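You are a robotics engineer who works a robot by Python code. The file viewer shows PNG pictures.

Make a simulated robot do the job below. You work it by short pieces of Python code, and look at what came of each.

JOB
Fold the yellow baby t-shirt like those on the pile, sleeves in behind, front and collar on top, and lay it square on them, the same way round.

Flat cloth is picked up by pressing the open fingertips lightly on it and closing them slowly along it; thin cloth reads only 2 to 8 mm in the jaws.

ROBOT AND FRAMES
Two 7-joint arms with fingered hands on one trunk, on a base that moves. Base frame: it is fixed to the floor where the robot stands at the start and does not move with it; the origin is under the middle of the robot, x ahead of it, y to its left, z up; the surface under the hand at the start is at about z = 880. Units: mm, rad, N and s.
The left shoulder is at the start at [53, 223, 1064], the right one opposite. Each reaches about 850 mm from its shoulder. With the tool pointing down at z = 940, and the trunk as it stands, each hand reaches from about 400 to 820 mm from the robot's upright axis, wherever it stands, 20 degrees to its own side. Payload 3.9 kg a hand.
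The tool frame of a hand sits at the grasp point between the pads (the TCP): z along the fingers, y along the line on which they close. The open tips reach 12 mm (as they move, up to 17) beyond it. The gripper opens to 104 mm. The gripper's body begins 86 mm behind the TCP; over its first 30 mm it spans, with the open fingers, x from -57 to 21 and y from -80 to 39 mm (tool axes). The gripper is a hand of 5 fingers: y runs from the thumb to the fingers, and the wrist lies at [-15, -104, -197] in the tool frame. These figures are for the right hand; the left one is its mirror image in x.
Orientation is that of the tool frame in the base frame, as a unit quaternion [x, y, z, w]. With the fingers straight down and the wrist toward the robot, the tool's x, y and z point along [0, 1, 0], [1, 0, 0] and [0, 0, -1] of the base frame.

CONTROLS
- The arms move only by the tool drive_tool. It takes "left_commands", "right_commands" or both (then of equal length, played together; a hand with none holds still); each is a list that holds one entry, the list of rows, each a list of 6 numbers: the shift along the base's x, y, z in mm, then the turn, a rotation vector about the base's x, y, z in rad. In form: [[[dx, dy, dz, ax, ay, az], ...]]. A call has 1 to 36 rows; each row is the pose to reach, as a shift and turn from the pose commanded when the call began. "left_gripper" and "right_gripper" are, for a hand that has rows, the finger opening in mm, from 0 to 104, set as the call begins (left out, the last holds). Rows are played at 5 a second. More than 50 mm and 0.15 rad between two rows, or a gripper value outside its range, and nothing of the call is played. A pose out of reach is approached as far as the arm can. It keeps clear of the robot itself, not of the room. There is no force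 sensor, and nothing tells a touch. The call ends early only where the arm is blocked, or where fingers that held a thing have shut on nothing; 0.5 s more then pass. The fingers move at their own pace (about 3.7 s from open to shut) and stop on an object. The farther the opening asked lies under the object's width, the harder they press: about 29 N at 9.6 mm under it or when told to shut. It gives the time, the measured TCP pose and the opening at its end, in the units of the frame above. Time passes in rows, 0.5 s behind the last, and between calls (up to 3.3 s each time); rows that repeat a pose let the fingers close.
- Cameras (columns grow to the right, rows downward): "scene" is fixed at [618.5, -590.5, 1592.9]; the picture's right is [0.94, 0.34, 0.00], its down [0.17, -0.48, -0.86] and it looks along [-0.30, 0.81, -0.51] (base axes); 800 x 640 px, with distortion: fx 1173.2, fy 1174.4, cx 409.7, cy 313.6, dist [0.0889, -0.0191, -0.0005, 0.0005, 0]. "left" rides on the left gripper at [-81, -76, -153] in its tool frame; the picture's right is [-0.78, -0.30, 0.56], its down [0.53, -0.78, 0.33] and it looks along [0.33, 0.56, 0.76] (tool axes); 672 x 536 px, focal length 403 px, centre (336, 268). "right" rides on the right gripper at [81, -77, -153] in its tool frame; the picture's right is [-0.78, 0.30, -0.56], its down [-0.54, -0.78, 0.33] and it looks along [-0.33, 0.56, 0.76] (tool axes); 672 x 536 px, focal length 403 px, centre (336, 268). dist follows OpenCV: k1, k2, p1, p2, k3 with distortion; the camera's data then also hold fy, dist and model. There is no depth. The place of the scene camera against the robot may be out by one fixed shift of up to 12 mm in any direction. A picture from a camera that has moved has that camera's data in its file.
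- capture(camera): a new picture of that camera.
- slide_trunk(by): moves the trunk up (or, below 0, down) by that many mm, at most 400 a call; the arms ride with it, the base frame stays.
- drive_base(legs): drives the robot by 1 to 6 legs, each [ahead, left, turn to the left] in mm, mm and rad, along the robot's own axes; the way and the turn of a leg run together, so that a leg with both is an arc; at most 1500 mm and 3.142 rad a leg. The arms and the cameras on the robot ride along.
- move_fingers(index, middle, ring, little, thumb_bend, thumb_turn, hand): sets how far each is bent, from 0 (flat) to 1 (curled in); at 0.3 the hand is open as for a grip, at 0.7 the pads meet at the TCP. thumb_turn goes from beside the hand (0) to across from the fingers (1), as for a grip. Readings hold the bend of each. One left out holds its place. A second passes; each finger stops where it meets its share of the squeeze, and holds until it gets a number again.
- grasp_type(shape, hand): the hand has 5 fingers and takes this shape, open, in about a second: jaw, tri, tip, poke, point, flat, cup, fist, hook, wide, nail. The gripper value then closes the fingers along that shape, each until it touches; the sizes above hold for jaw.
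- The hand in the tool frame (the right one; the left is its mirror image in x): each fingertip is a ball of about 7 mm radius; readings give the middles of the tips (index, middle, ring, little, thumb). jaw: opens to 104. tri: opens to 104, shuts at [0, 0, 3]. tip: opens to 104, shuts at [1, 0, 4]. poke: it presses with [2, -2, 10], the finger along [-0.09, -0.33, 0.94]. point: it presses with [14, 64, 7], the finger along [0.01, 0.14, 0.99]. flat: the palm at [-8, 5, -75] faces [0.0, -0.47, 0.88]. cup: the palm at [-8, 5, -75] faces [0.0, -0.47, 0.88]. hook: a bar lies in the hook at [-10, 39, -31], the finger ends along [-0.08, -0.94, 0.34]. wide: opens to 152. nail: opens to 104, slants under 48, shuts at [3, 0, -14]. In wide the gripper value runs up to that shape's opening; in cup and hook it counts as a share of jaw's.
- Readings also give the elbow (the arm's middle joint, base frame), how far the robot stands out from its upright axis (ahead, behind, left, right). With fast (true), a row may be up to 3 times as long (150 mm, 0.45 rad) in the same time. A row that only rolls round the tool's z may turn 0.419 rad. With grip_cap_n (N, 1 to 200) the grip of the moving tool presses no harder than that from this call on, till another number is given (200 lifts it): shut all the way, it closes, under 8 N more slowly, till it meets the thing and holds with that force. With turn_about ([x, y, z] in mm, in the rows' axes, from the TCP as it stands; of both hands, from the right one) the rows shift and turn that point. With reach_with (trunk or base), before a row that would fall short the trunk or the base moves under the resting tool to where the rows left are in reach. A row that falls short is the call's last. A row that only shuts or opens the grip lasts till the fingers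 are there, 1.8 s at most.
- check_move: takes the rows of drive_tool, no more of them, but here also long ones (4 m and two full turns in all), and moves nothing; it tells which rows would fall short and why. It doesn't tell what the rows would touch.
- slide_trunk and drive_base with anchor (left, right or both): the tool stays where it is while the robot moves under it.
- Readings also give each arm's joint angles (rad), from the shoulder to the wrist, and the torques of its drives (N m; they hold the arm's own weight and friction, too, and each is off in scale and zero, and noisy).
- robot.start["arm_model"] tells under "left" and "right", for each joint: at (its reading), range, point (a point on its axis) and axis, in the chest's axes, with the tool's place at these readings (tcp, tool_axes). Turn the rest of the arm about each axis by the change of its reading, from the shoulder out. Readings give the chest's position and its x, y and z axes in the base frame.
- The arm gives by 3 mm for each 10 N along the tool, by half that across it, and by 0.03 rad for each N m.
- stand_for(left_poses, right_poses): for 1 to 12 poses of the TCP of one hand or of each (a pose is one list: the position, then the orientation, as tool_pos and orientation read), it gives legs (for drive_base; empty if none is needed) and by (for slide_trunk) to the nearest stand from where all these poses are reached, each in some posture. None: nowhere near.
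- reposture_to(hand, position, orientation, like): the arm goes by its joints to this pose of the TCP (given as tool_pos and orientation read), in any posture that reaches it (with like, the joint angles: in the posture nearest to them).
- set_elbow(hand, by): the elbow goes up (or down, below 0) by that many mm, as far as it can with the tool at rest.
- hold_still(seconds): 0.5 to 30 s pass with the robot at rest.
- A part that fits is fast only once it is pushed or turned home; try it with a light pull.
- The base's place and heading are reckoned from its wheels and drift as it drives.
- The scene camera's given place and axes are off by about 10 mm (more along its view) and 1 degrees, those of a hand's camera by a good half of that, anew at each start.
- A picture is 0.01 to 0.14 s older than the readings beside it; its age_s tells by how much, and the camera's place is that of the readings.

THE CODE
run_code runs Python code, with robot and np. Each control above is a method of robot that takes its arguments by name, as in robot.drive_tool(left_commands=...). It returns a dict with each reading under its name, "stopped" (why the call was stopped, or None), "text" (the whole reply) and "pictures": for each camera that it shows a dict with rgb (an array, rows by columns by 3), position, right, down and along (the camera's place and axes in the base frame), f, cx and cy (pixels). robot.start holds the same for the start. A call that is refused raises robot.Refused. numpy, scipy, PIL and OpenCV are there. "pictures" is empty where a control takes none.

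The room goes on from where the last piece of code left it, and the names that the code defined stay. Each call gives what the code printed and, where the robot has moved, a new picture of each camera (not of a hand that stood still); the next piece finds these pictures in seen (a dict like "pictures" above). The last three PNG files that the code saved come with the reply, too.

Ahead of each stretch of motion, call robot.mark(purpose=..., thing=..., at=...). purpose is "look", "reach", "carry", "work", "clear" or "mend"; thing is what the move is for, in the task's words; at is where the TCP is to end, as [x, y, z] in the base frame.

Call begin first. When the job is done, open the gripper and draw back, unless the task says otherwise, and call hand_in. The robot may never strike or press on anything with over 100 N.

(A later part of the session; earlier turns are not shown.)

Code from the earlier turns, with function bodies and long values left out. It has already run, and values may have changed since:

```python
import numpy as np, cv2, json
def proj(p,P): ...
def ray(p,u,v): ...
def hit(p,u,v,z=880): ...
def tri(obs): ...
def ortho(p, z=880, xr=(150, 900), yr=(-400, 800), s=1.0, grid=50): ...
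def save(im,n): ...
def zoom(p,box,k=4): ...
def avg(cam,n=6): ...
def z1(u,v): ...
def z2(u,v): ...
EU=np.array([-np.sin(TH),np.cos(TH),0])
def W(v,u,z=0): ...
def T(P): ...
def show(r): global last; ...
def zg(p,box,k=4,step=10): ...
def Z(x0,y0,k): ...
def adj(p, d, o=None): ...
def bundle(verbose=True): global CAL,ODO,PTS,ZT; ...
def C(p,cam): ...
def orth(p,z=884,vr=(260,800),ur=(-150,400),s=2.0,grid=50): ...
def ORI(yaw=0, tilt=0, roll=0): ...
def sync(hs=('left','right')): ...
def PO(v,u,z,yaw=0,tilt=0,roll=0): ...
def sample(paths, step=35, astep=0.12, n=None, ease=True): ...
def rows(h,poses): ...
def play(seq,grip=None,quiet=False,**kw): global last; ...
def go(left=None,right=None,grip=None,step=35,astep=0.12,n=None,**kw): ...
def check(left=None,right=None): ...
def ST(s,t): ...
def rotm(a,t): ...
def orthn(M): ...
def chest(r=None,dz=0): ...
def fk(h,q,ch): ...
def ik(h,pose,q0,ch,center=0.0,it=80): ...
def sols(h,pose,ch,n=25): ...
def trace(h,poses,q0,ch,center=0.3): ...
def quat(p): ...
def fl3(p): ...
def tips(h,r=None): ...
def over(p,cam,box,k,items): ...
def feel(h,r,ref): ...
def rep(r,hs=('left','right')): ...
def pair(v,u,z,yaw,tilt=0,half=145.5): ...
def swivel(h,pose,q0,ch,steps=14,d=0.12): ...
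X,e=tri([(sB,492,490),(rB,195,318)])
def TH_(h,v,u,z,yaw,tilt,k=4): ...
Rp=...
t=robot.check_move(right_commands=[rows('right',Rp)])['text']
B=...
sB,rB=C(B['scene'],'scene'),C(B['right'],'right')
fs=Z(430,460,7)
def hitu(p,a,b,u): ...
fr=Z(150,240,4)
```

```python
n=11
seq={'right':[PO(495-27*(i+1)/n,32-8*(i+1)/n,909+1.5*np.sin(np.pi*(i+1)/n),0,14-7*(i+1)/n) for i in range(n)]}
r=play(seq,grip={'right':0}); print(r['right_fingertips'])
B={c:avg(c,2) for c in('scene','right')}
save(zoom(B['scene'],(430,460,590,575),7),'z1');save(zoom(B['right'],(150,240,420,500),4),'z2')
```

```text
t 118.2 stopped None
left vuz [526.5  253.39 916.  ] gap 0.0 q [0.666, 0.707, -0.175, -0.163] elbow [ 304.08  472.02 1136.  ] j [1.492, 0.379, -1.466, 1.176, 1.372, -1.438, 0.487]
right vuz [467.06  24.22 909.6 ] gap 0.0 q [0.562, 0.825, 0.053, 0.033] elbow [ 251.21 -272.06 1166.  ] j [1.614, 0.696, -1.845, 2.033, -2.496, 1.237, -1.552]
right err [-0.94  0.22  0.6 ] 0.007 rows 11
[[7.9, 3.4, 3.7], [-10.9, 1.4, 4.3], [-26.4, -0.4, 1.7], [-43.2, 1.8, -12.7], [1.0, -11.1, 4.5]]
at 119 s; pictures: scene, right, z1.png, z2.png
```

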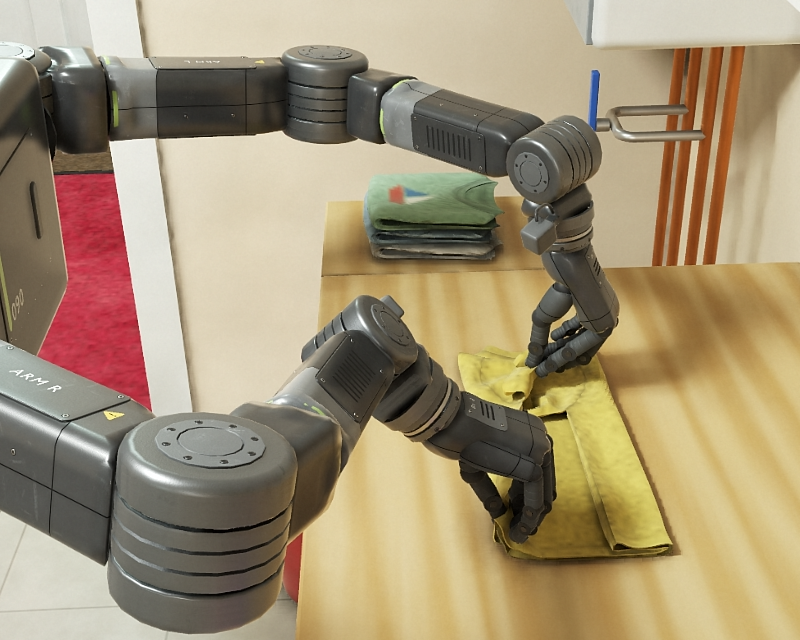

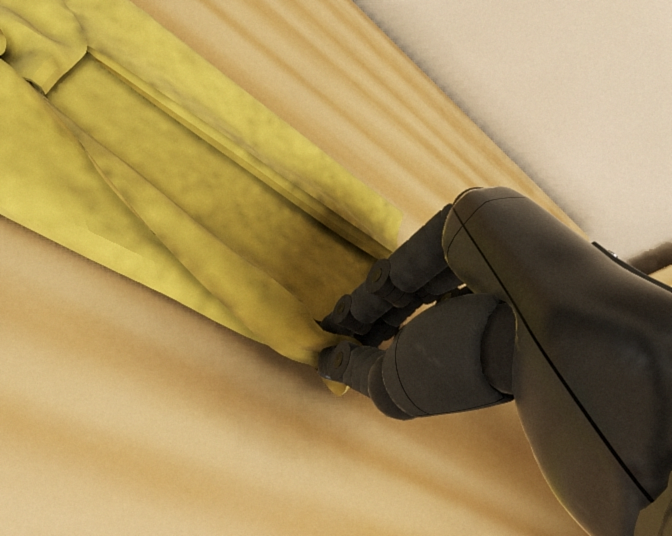

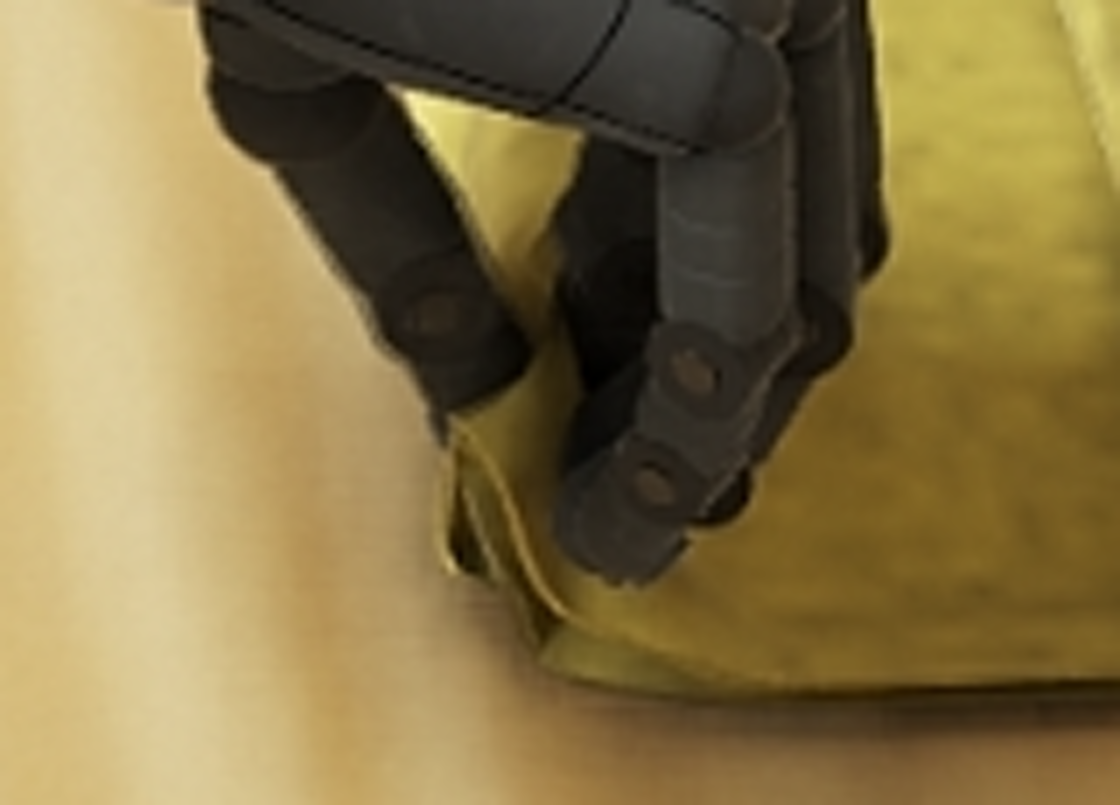

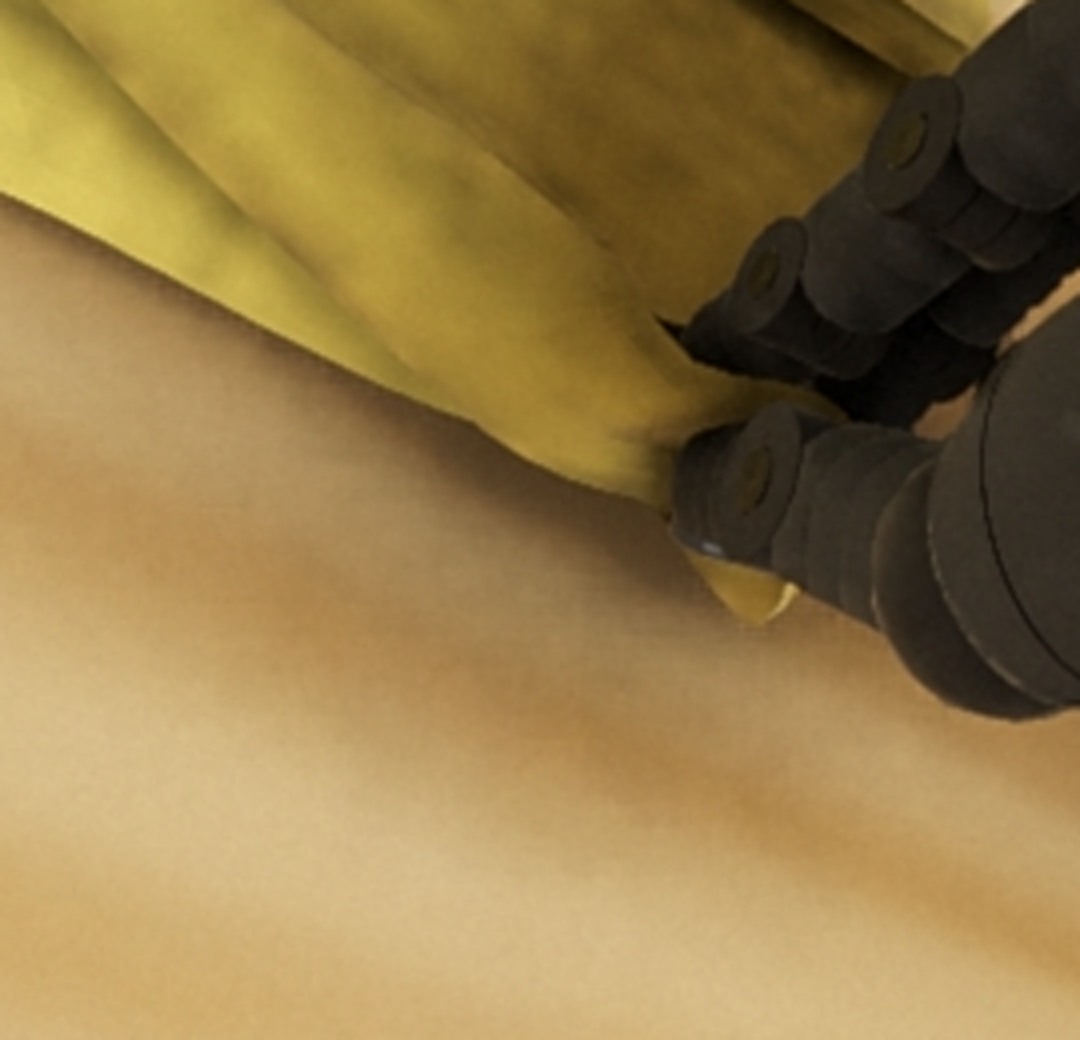

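```python
r=go(right=[PO(478,21,913,0,-8),PO(490,18,911,0,-22),PO(497,17,906,0,-34)],step=12,astep=0.12)
B={c:avg(c,3) for c in('scene','right')}
save(zoom(B['scene'],(430,460,590,575),7),'z1');save(orth(C(B['right'],'right'),888,(380,640),(-40,260),3.5),'z2')
```

```text
t 120.6 stopped None
left vuz [526.54 253.48 916.  ] gap 0.0 q [0.666, 0.707, -0.175, -0.163] elbow [ 303.15  472.39 1136.  ] j [1.492, 0.379, -1.466, 1.18, 1.37, -1.438, 0.489]
right vuz [496.02  17.22 906.4 ] gap 0.0 q [0.536, 0.792, -0.24, -0.165] elbow [ 293.38 -198.55 1170.  ] j [1.62, 0.442, -1.731, 1.25, -1.552, 1.381, -2.34]
right err [-0.98  0.22  0.4 ] 0.005 rows 7
at 121 s; pictures: scene, right, z1.png, z2.png
```

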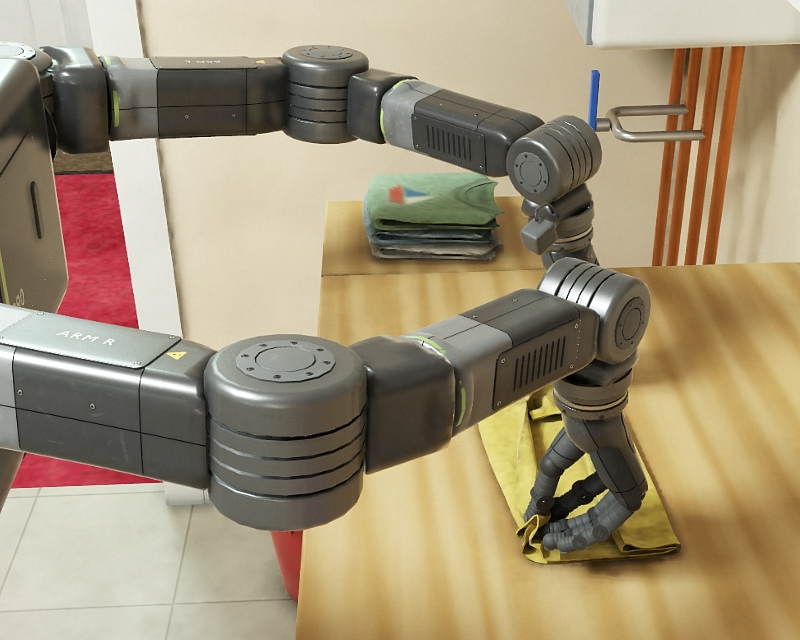

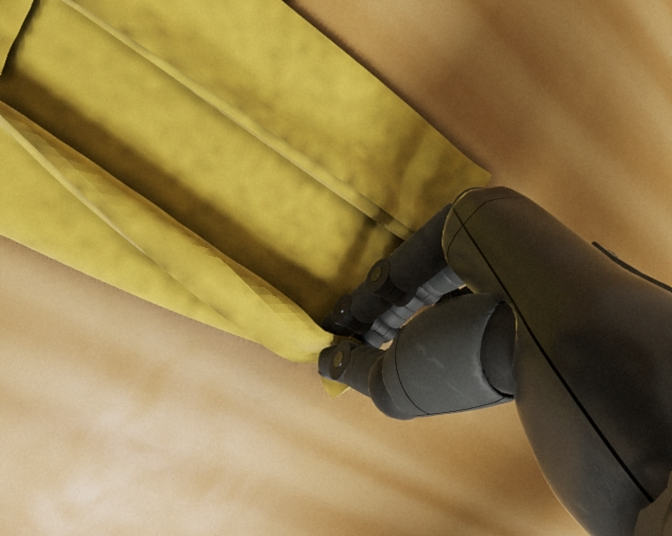

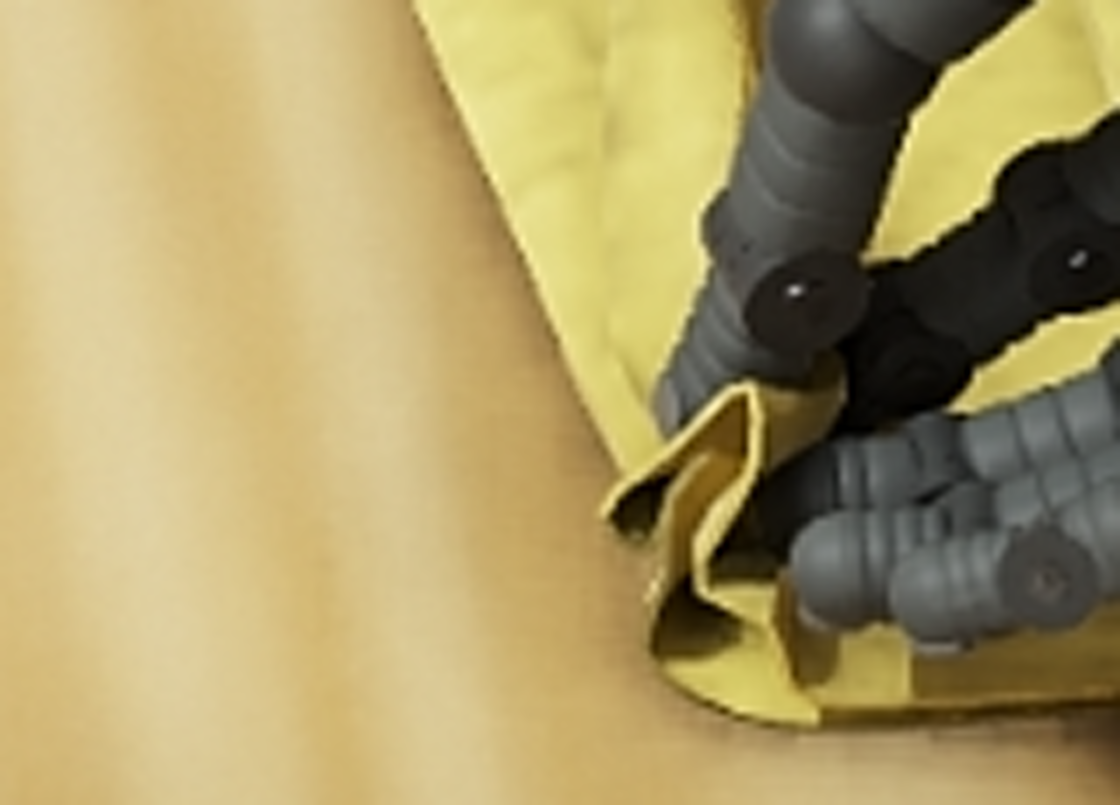

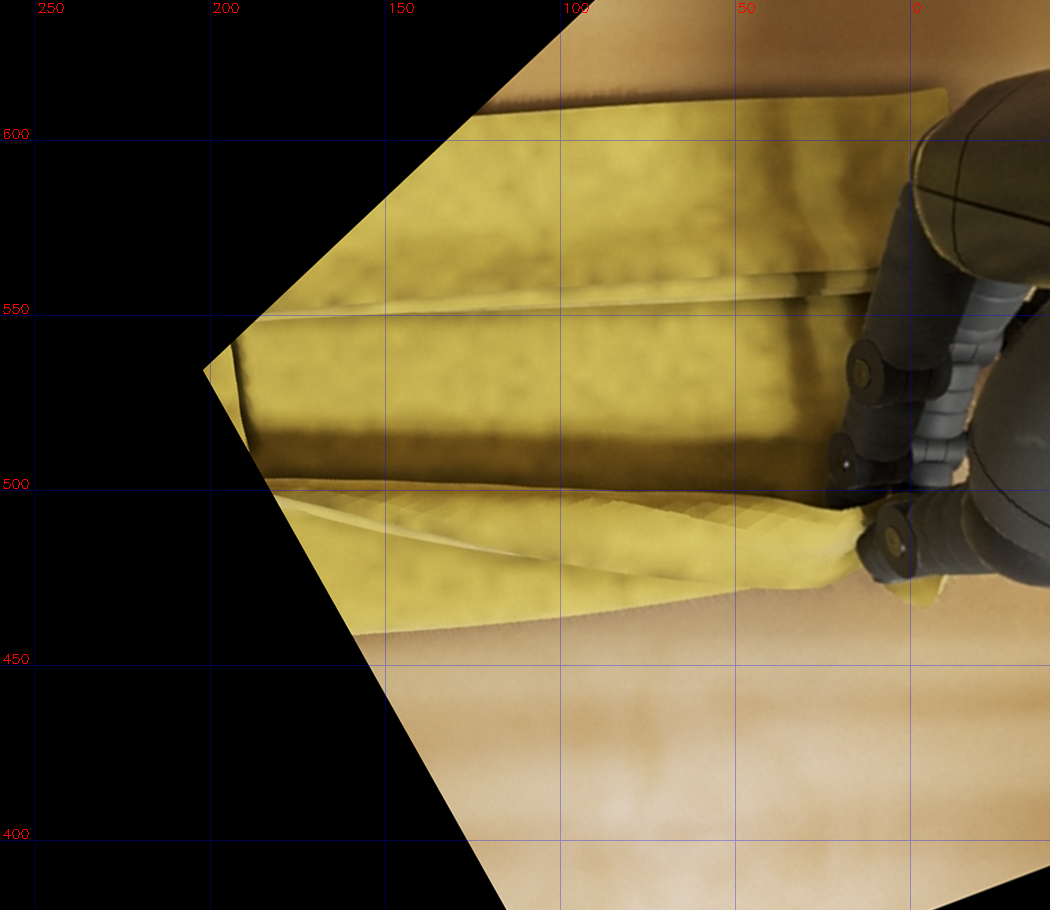

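```python
robot.mark(purpose='work',thing='yellow baby t-shirt (smooth the near flap inward)',at=fl3(W(562,17,906)))
tv=[486,489,492,496,500,505,511,518,526,534,541]
tz=[908,906.5,904.5,902.5,900.5,899,898,897.5,897,897,897.5]
tt=[-32,-28,-23,-17,-10,-3,3,8,10,10,10]
Rp=[]
for i in range(len(tv)):
    g=min(30,5.6*(i+1.5)); R_=ORI(0,tt[i])
    Rp.append((W(tv[i],16,tz[i])-R_.apply([0,-max(11,7+g/2),3.3]),R_))
r=play({'right':Rp},grip={'right':30}); print(T(tips('right')))
B={c:avg(c,3) for c in('scene','right')}
save(zoom(B['scene'],(460,440,700,585),5),'z1');save(orth(C(B['right'],'right'),888,(380,640),(-40,260),3.5),'z2')
```

```text
t 123.3 stopped None
left vuz [526.56 253.26 916.  ] gap 0.0 q [0.666, 0.707, -0.175, -0.163] elbow [ 304.08  472.02 1136.  ] j [1.494, 0.379, -1.466, 1.178, 1.372, -1.438, 0.489]
right vuz [560.2   16.22 905.4 ] gap 30.0 q [0.561, 0.824, 0.073, 0.046] elbow [ 268.77 -246.87 1166.  ] j [1.614, 0.604, -1.859, 1.695, -2.463, 1.026, -1.682]
right err [-1.9   0.22  0.83] 0.007 rows 11
[[583.44  22.25 906.14]
 [582.16   5.05 905.51]
 [582.73 -12.17 908.86]
 [582.56 -27.34 921.13]
 [538.27  16.72 898.43]]
at 123 s; pictures: scene, right, z1.png, z2.png
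```

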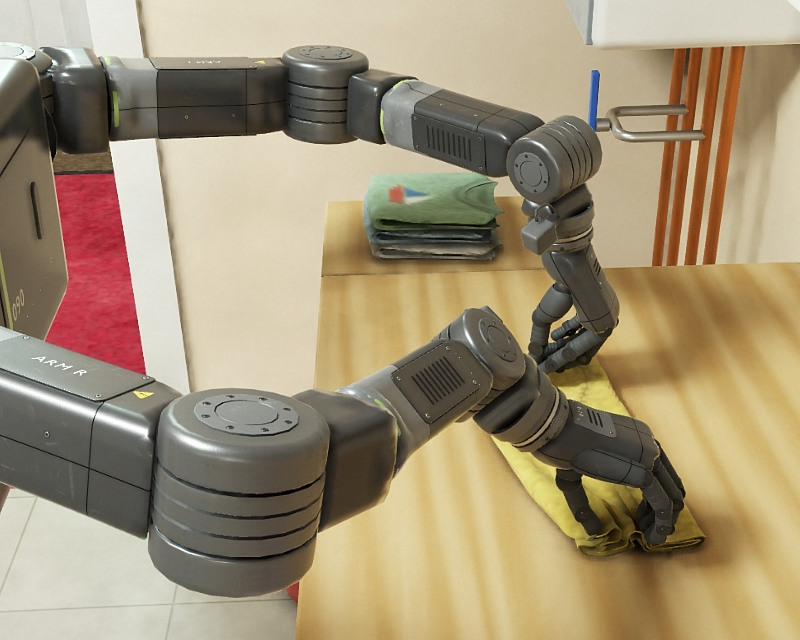

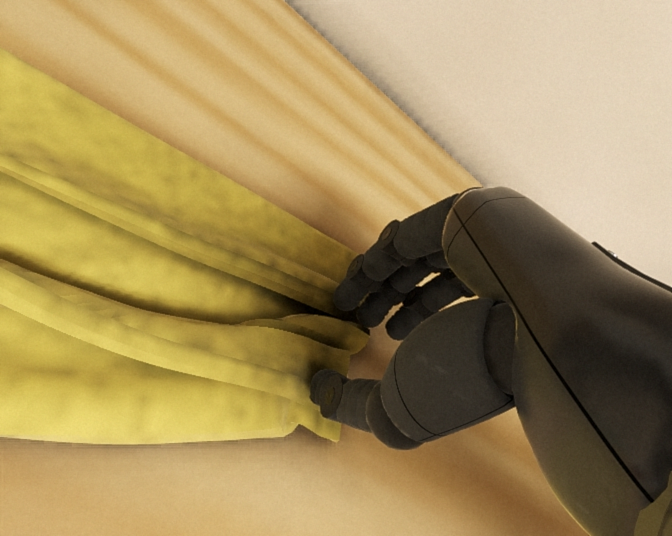

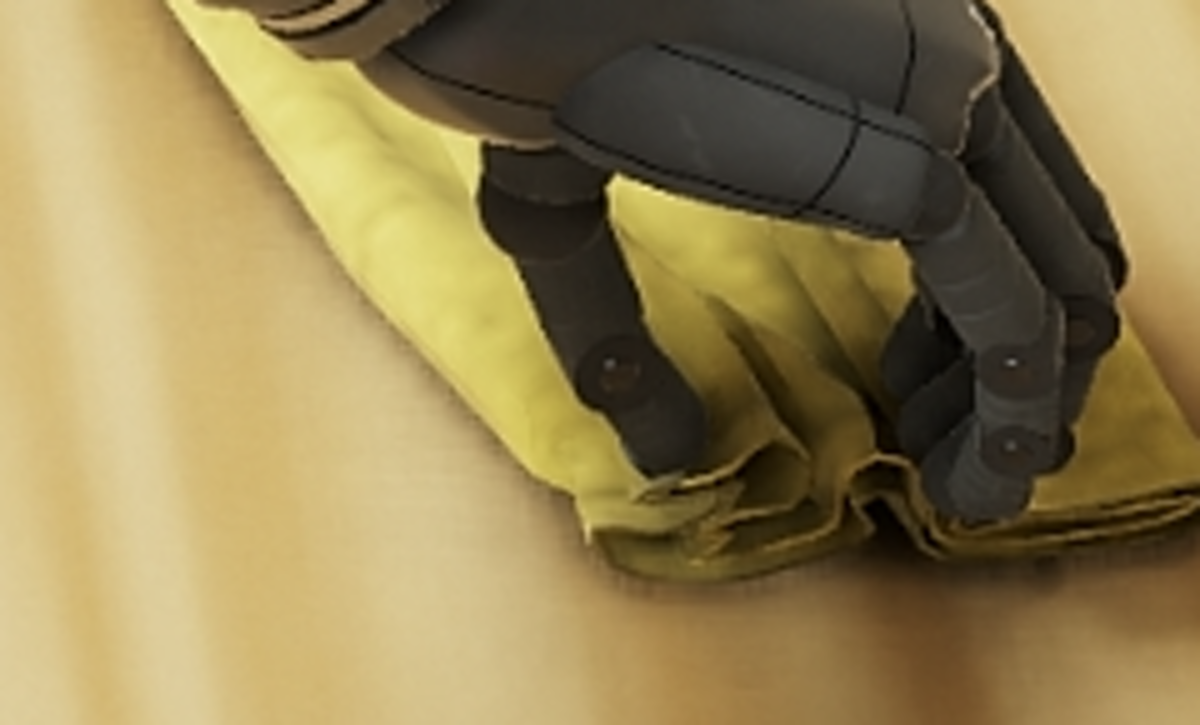

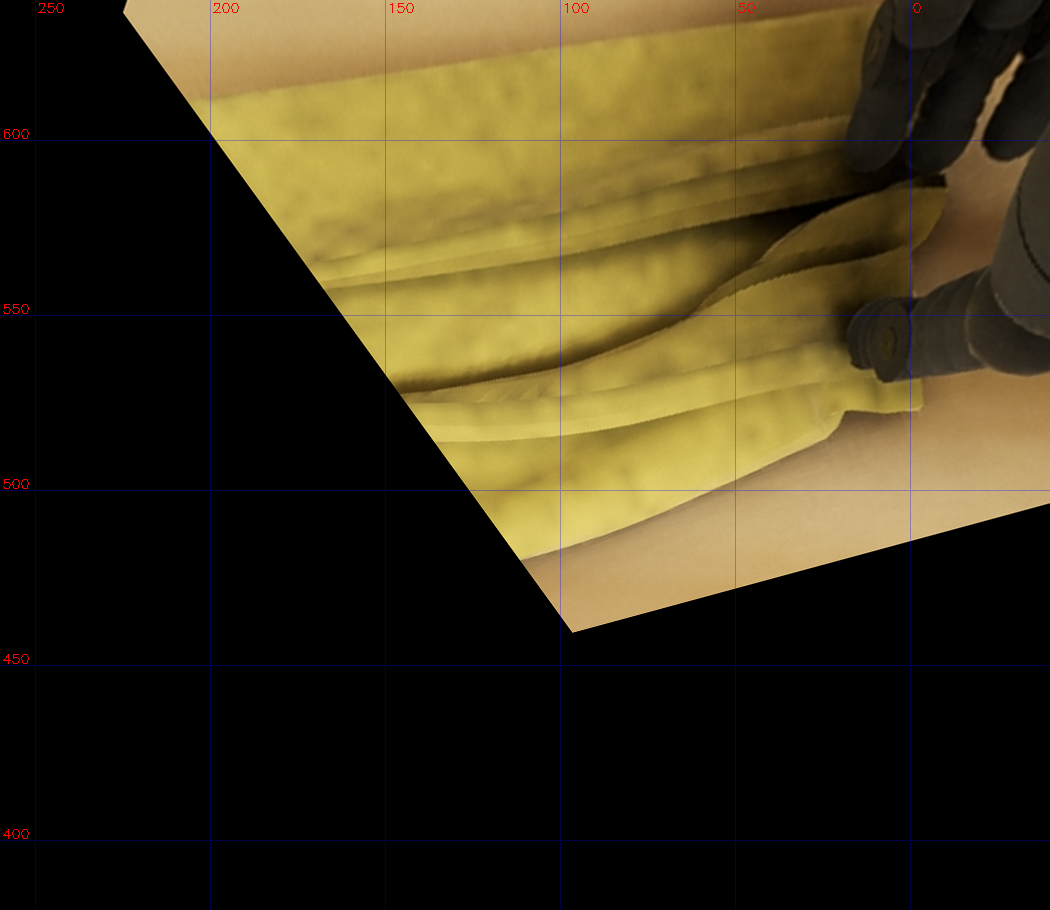

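```python
robot.mark(purpose='mend',thing='yellow baby t-shirt (hem end dragged askew)',at=fl3(W(510,14,905)))
r=go(right=[PO(510,13,904.5,0,10)],step=11)
B={c:avg(c,3) for c in('scene','right')}
save(zoom(B['scene'],(440,440,700,585),5),'z1');save(orth(C(B['right'],'right'),888,(380,640),(-40,260),3.5),'z2')
```

```text
t 124.8 stopped None
left vuz [526.5  253.39 916.  ] gap 0.0 q [0.666, 0.707, -0.175, -0.163] elbow [ 304.08  472.02 1136.  ] j [1.492, 0.379, -1.466, 1.178, 1.372, -1.438, 0.487]
right vuz [508.58  12.54 904.8 ] gap 30.0 q [0.561, 0.824, 0.073, 0.048] elbow [ 253.58 -268.81 1164.  ] j [1.609, 0.686, -1.864, 1.909, -2.539, 1.134, -1.587]
right err [-1.42 -0.46  0.3 ] 0.004 rows 6
at 125 s; pictures: scene, right, z1.png, z2.png
```

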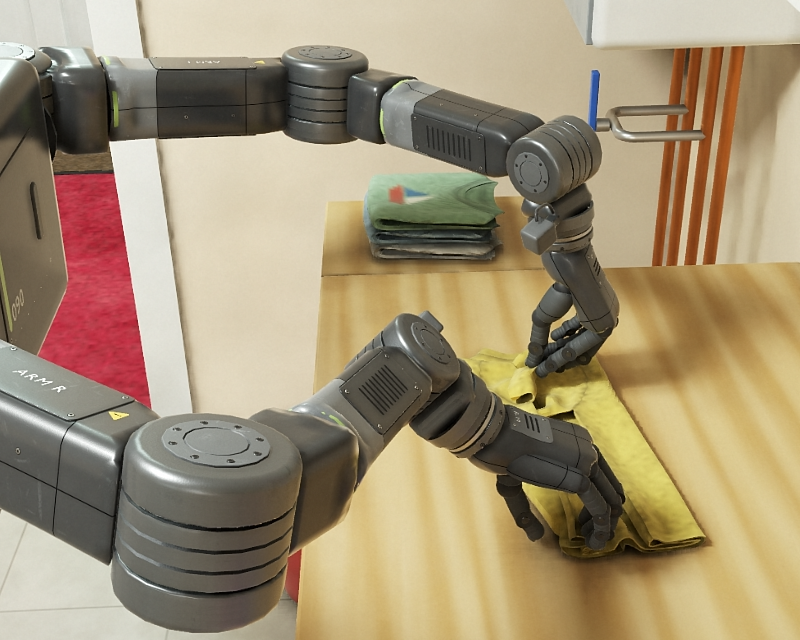

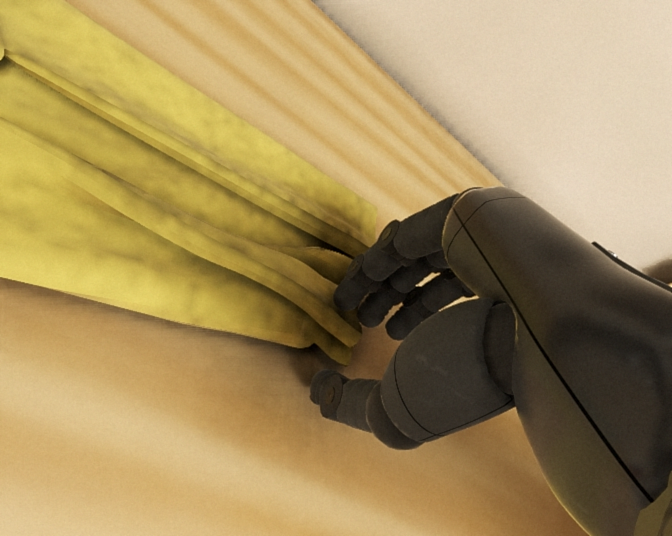

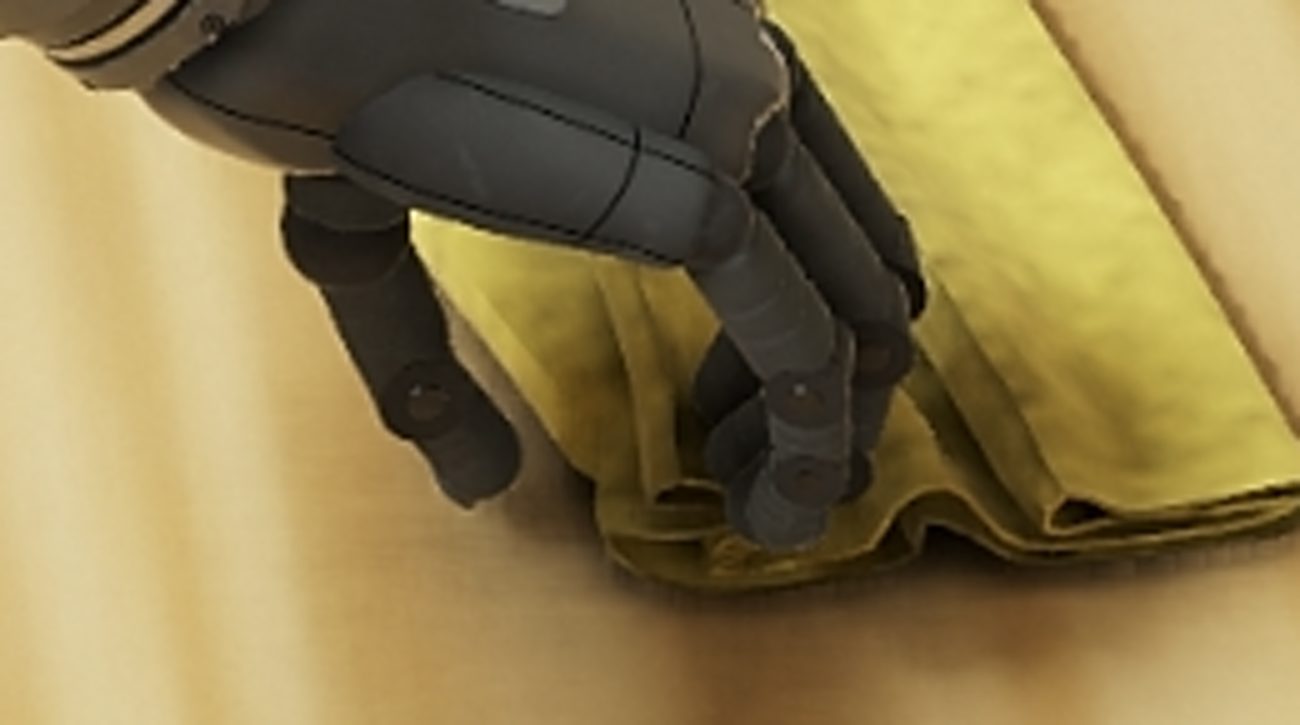

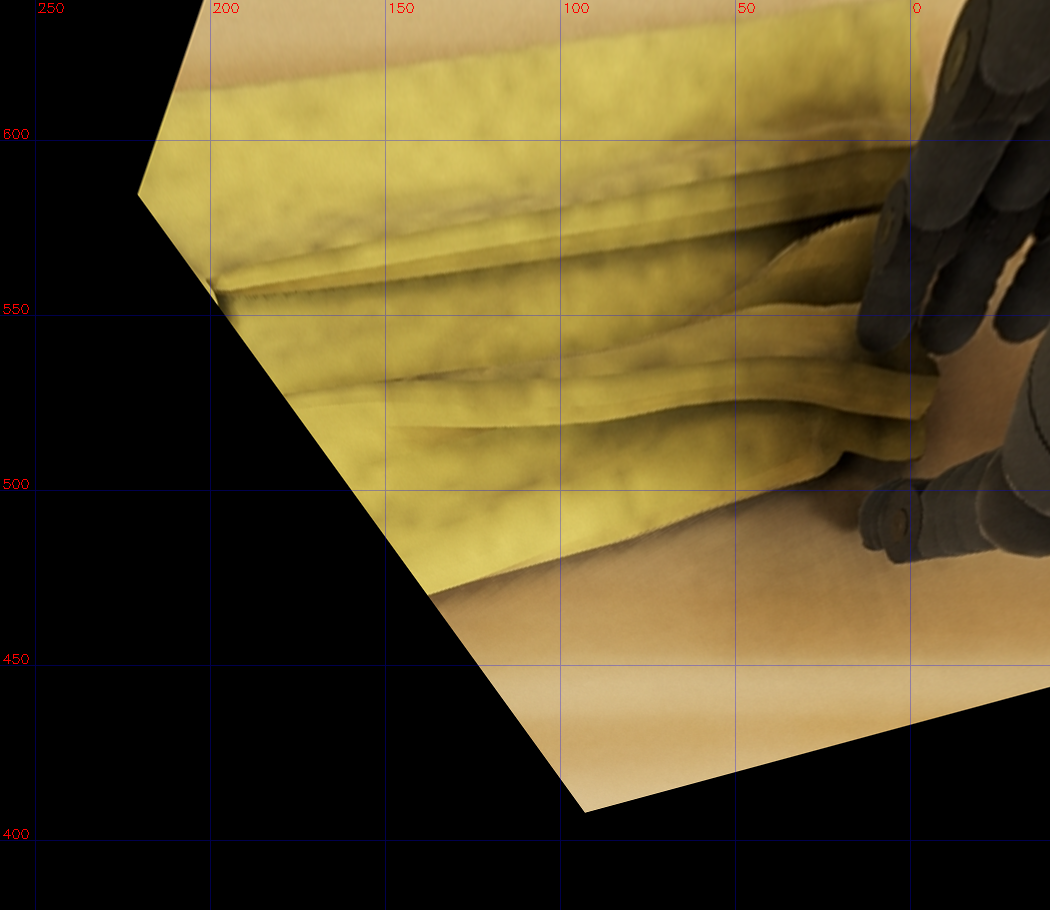

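```python
robot.mark(purpose='clear',thing='yellow baby t-shirt (near sleeve)',at=fl3(W(530,248,945)))
r=go(left=[PO(540,250,920,-17,-20),PO(546,248,928,-15,-8),PO(530,246,945,-12,0)],right=[PO(512,14,914,0,8),PO(522,17,924,-3,4),PO(530,20,932,-6,0)],n=7,grip={'left':36})
B={c:avg(c,4) for c in('scene','left','right')}
save(orth(C(B['left'],'left'),892,(400,660),(-40,380),3),'z1');save(orth(C(B['right'],'right'),892,(400,660),(-40,380),3),'z2');save(zoom(B['scene'],(440,320,720,585),4),'z3')
```

```text
t 126.7 stopped None
left vuz [528.39 245.42 945.2 ] gap 38.1 q [0.646, 0.763, 0.0, 0.003] elbow [ 269.78  542.71 1130.  ] j [1.449, 0.614, -1.45, 1.71, 0.923, -1.208, 0.967]
right vuz [528.94  20.16 933.2 ] gap 30.0 q [0.605, 0.796, 0.0, -0.003] elbow [ 271.36 -240.37 1192.  ] j [1.696, 0.581, -1.822, 1.71, -2.178, 1.185, -1.726]
left err [-1.61 -0.58  0.2 ] 0.007 rows 7
right err [-1.06  0.16  1.2 ] 0.007 rows 7
at 127 s; pictures: scene, right, left, z1.png, z2.png, z3.png
```

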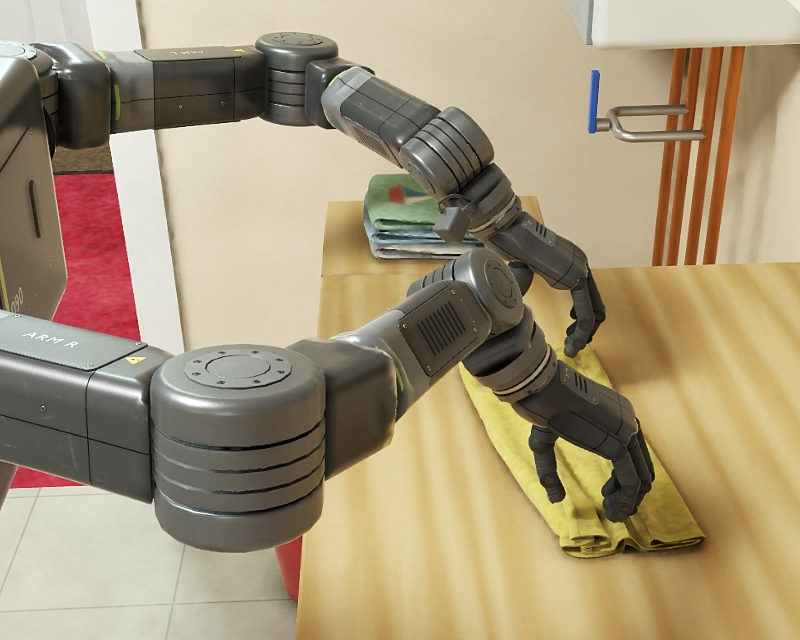

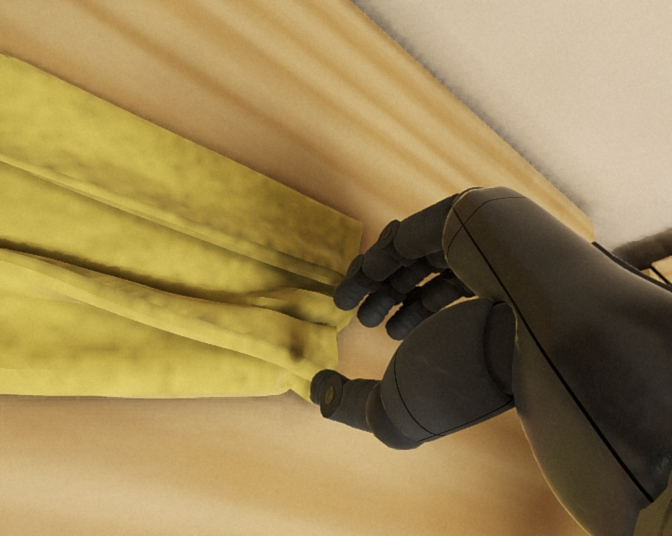

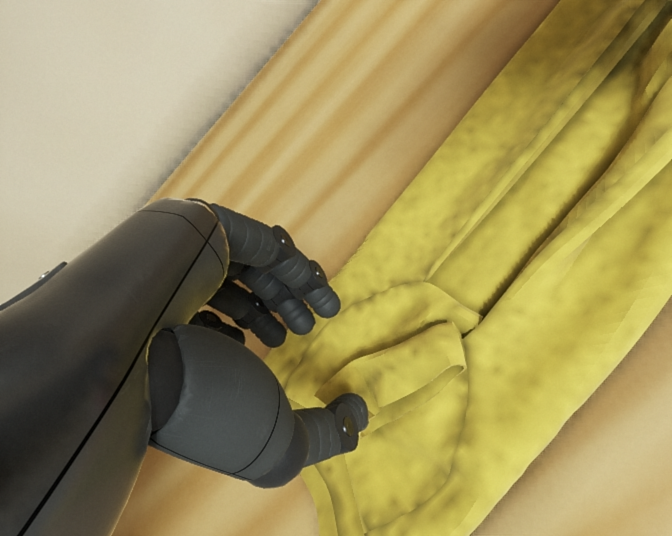

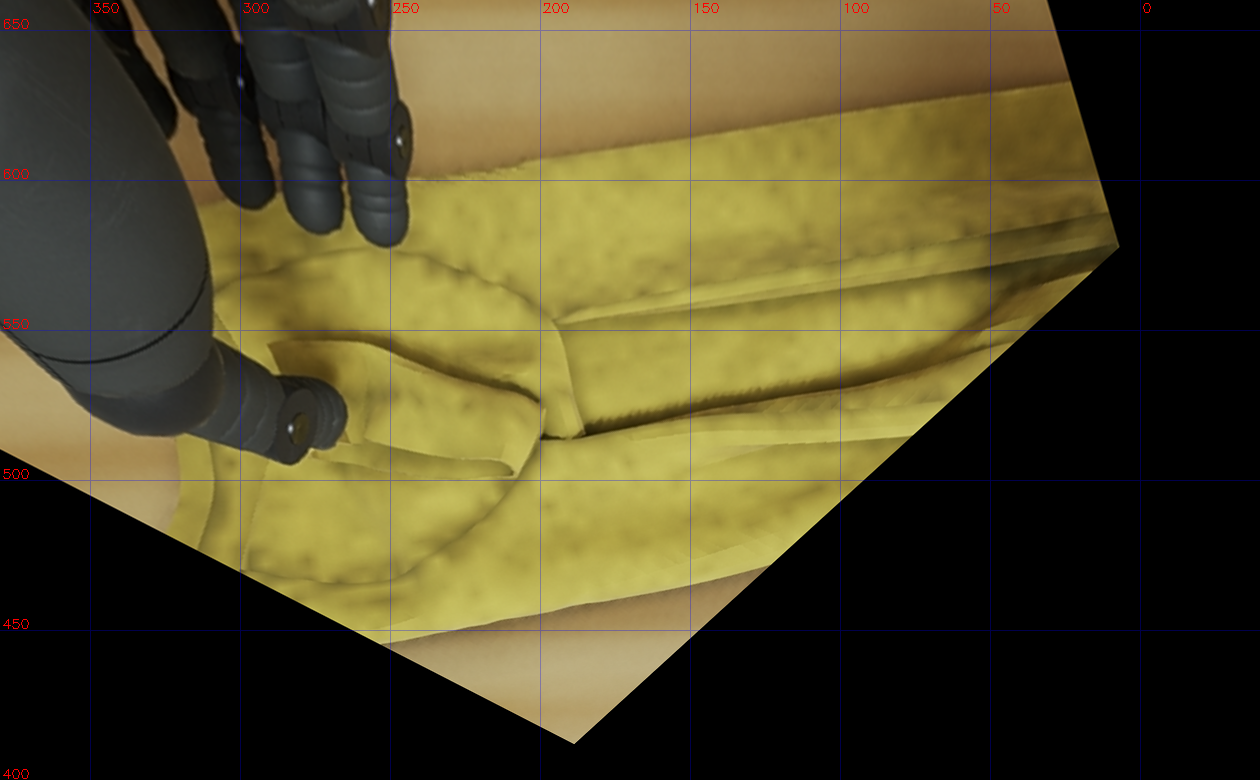

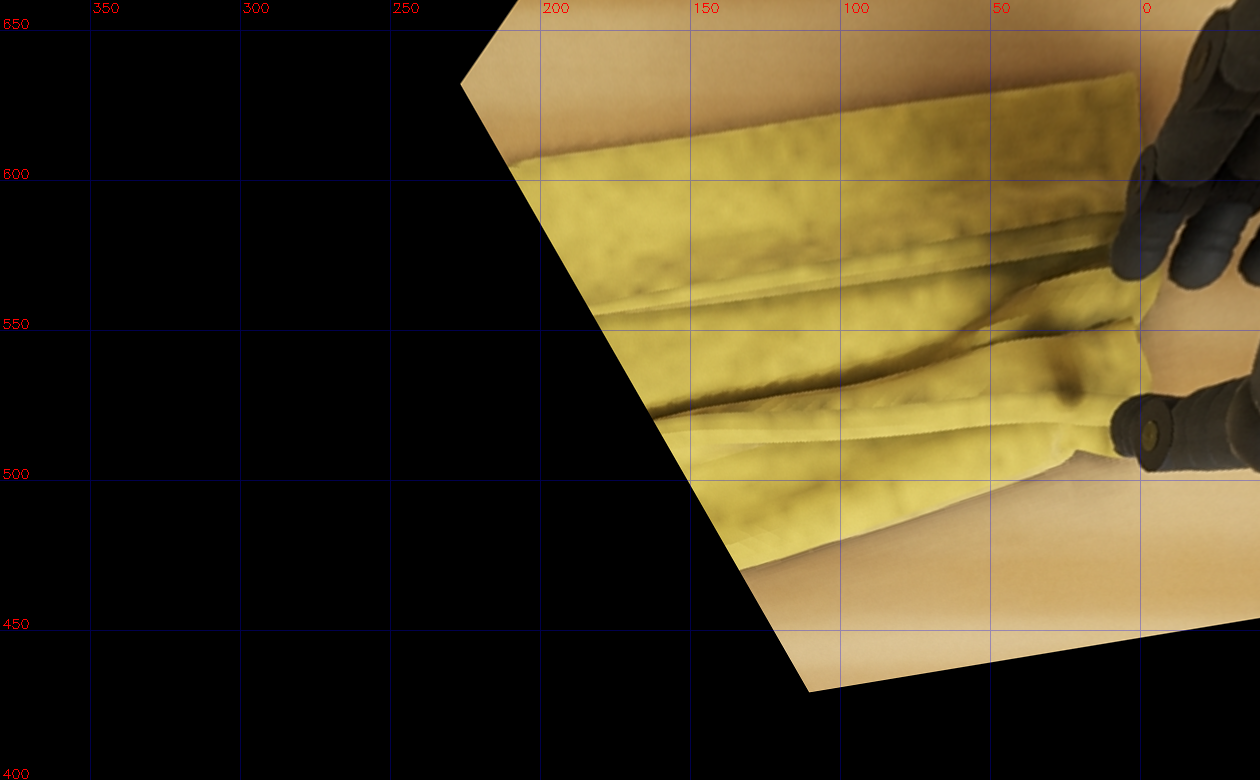

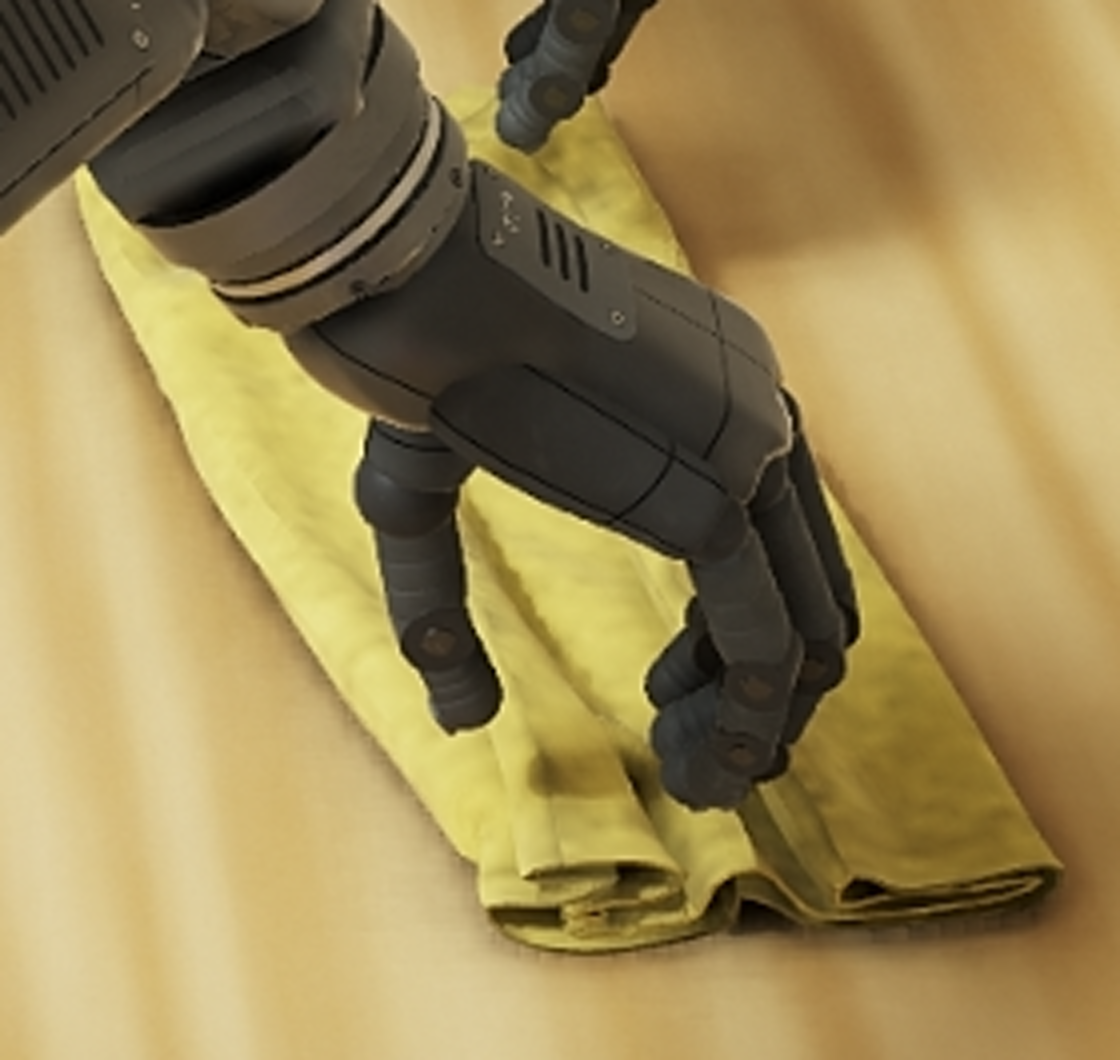

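```python
ps=avg('scene',4); pl=avg('left',3); pr=avg('right',3)
save(ps['rgb'],'s.png'); save(pl['rgb'],'l.png'); save(pr['rgb'],'r.png')
```

```text
at 127 s; pictures: s.png.png, l.png.png, r.png.png
```

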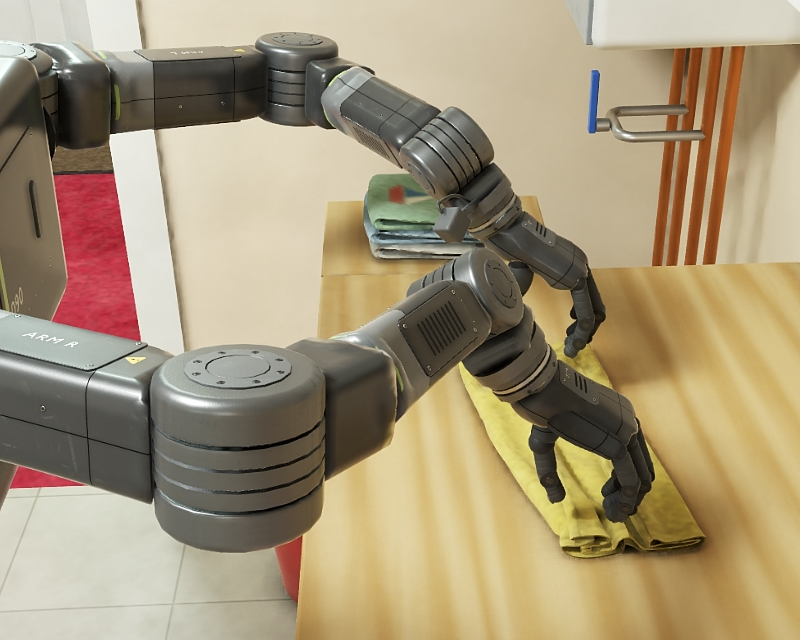

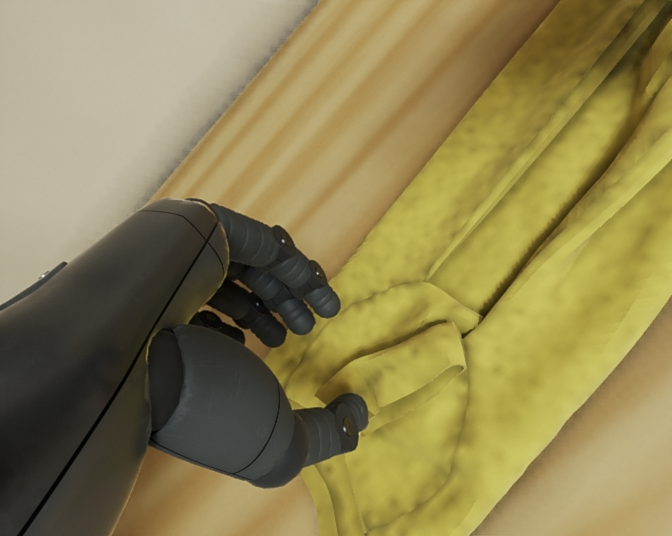

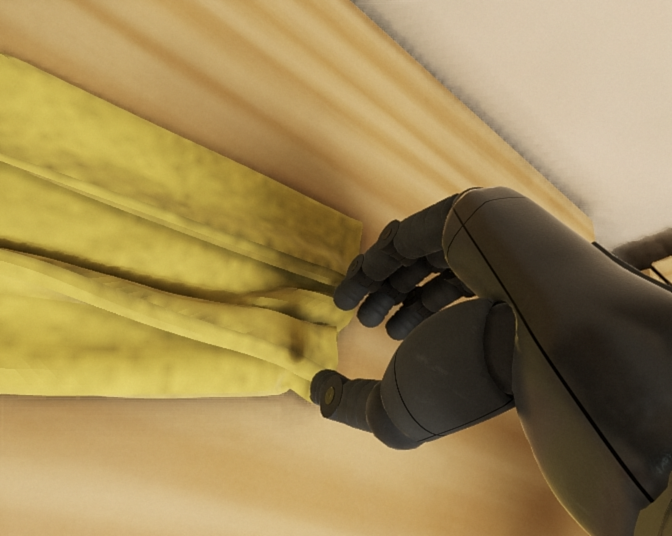

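```python
a=orth(C(pl,'left'),890,(400,680),(-40,380),2.5)
b=orth(C(pr,'right'),890,(400,680),(-40,380),2.5)
save(a,'ol'); save(b,'or')
save(zoom(ps,(440,320,740,600),4),'zs')
```

```text
at 127 s; pictures: ol.png, or.png, zs.png
```

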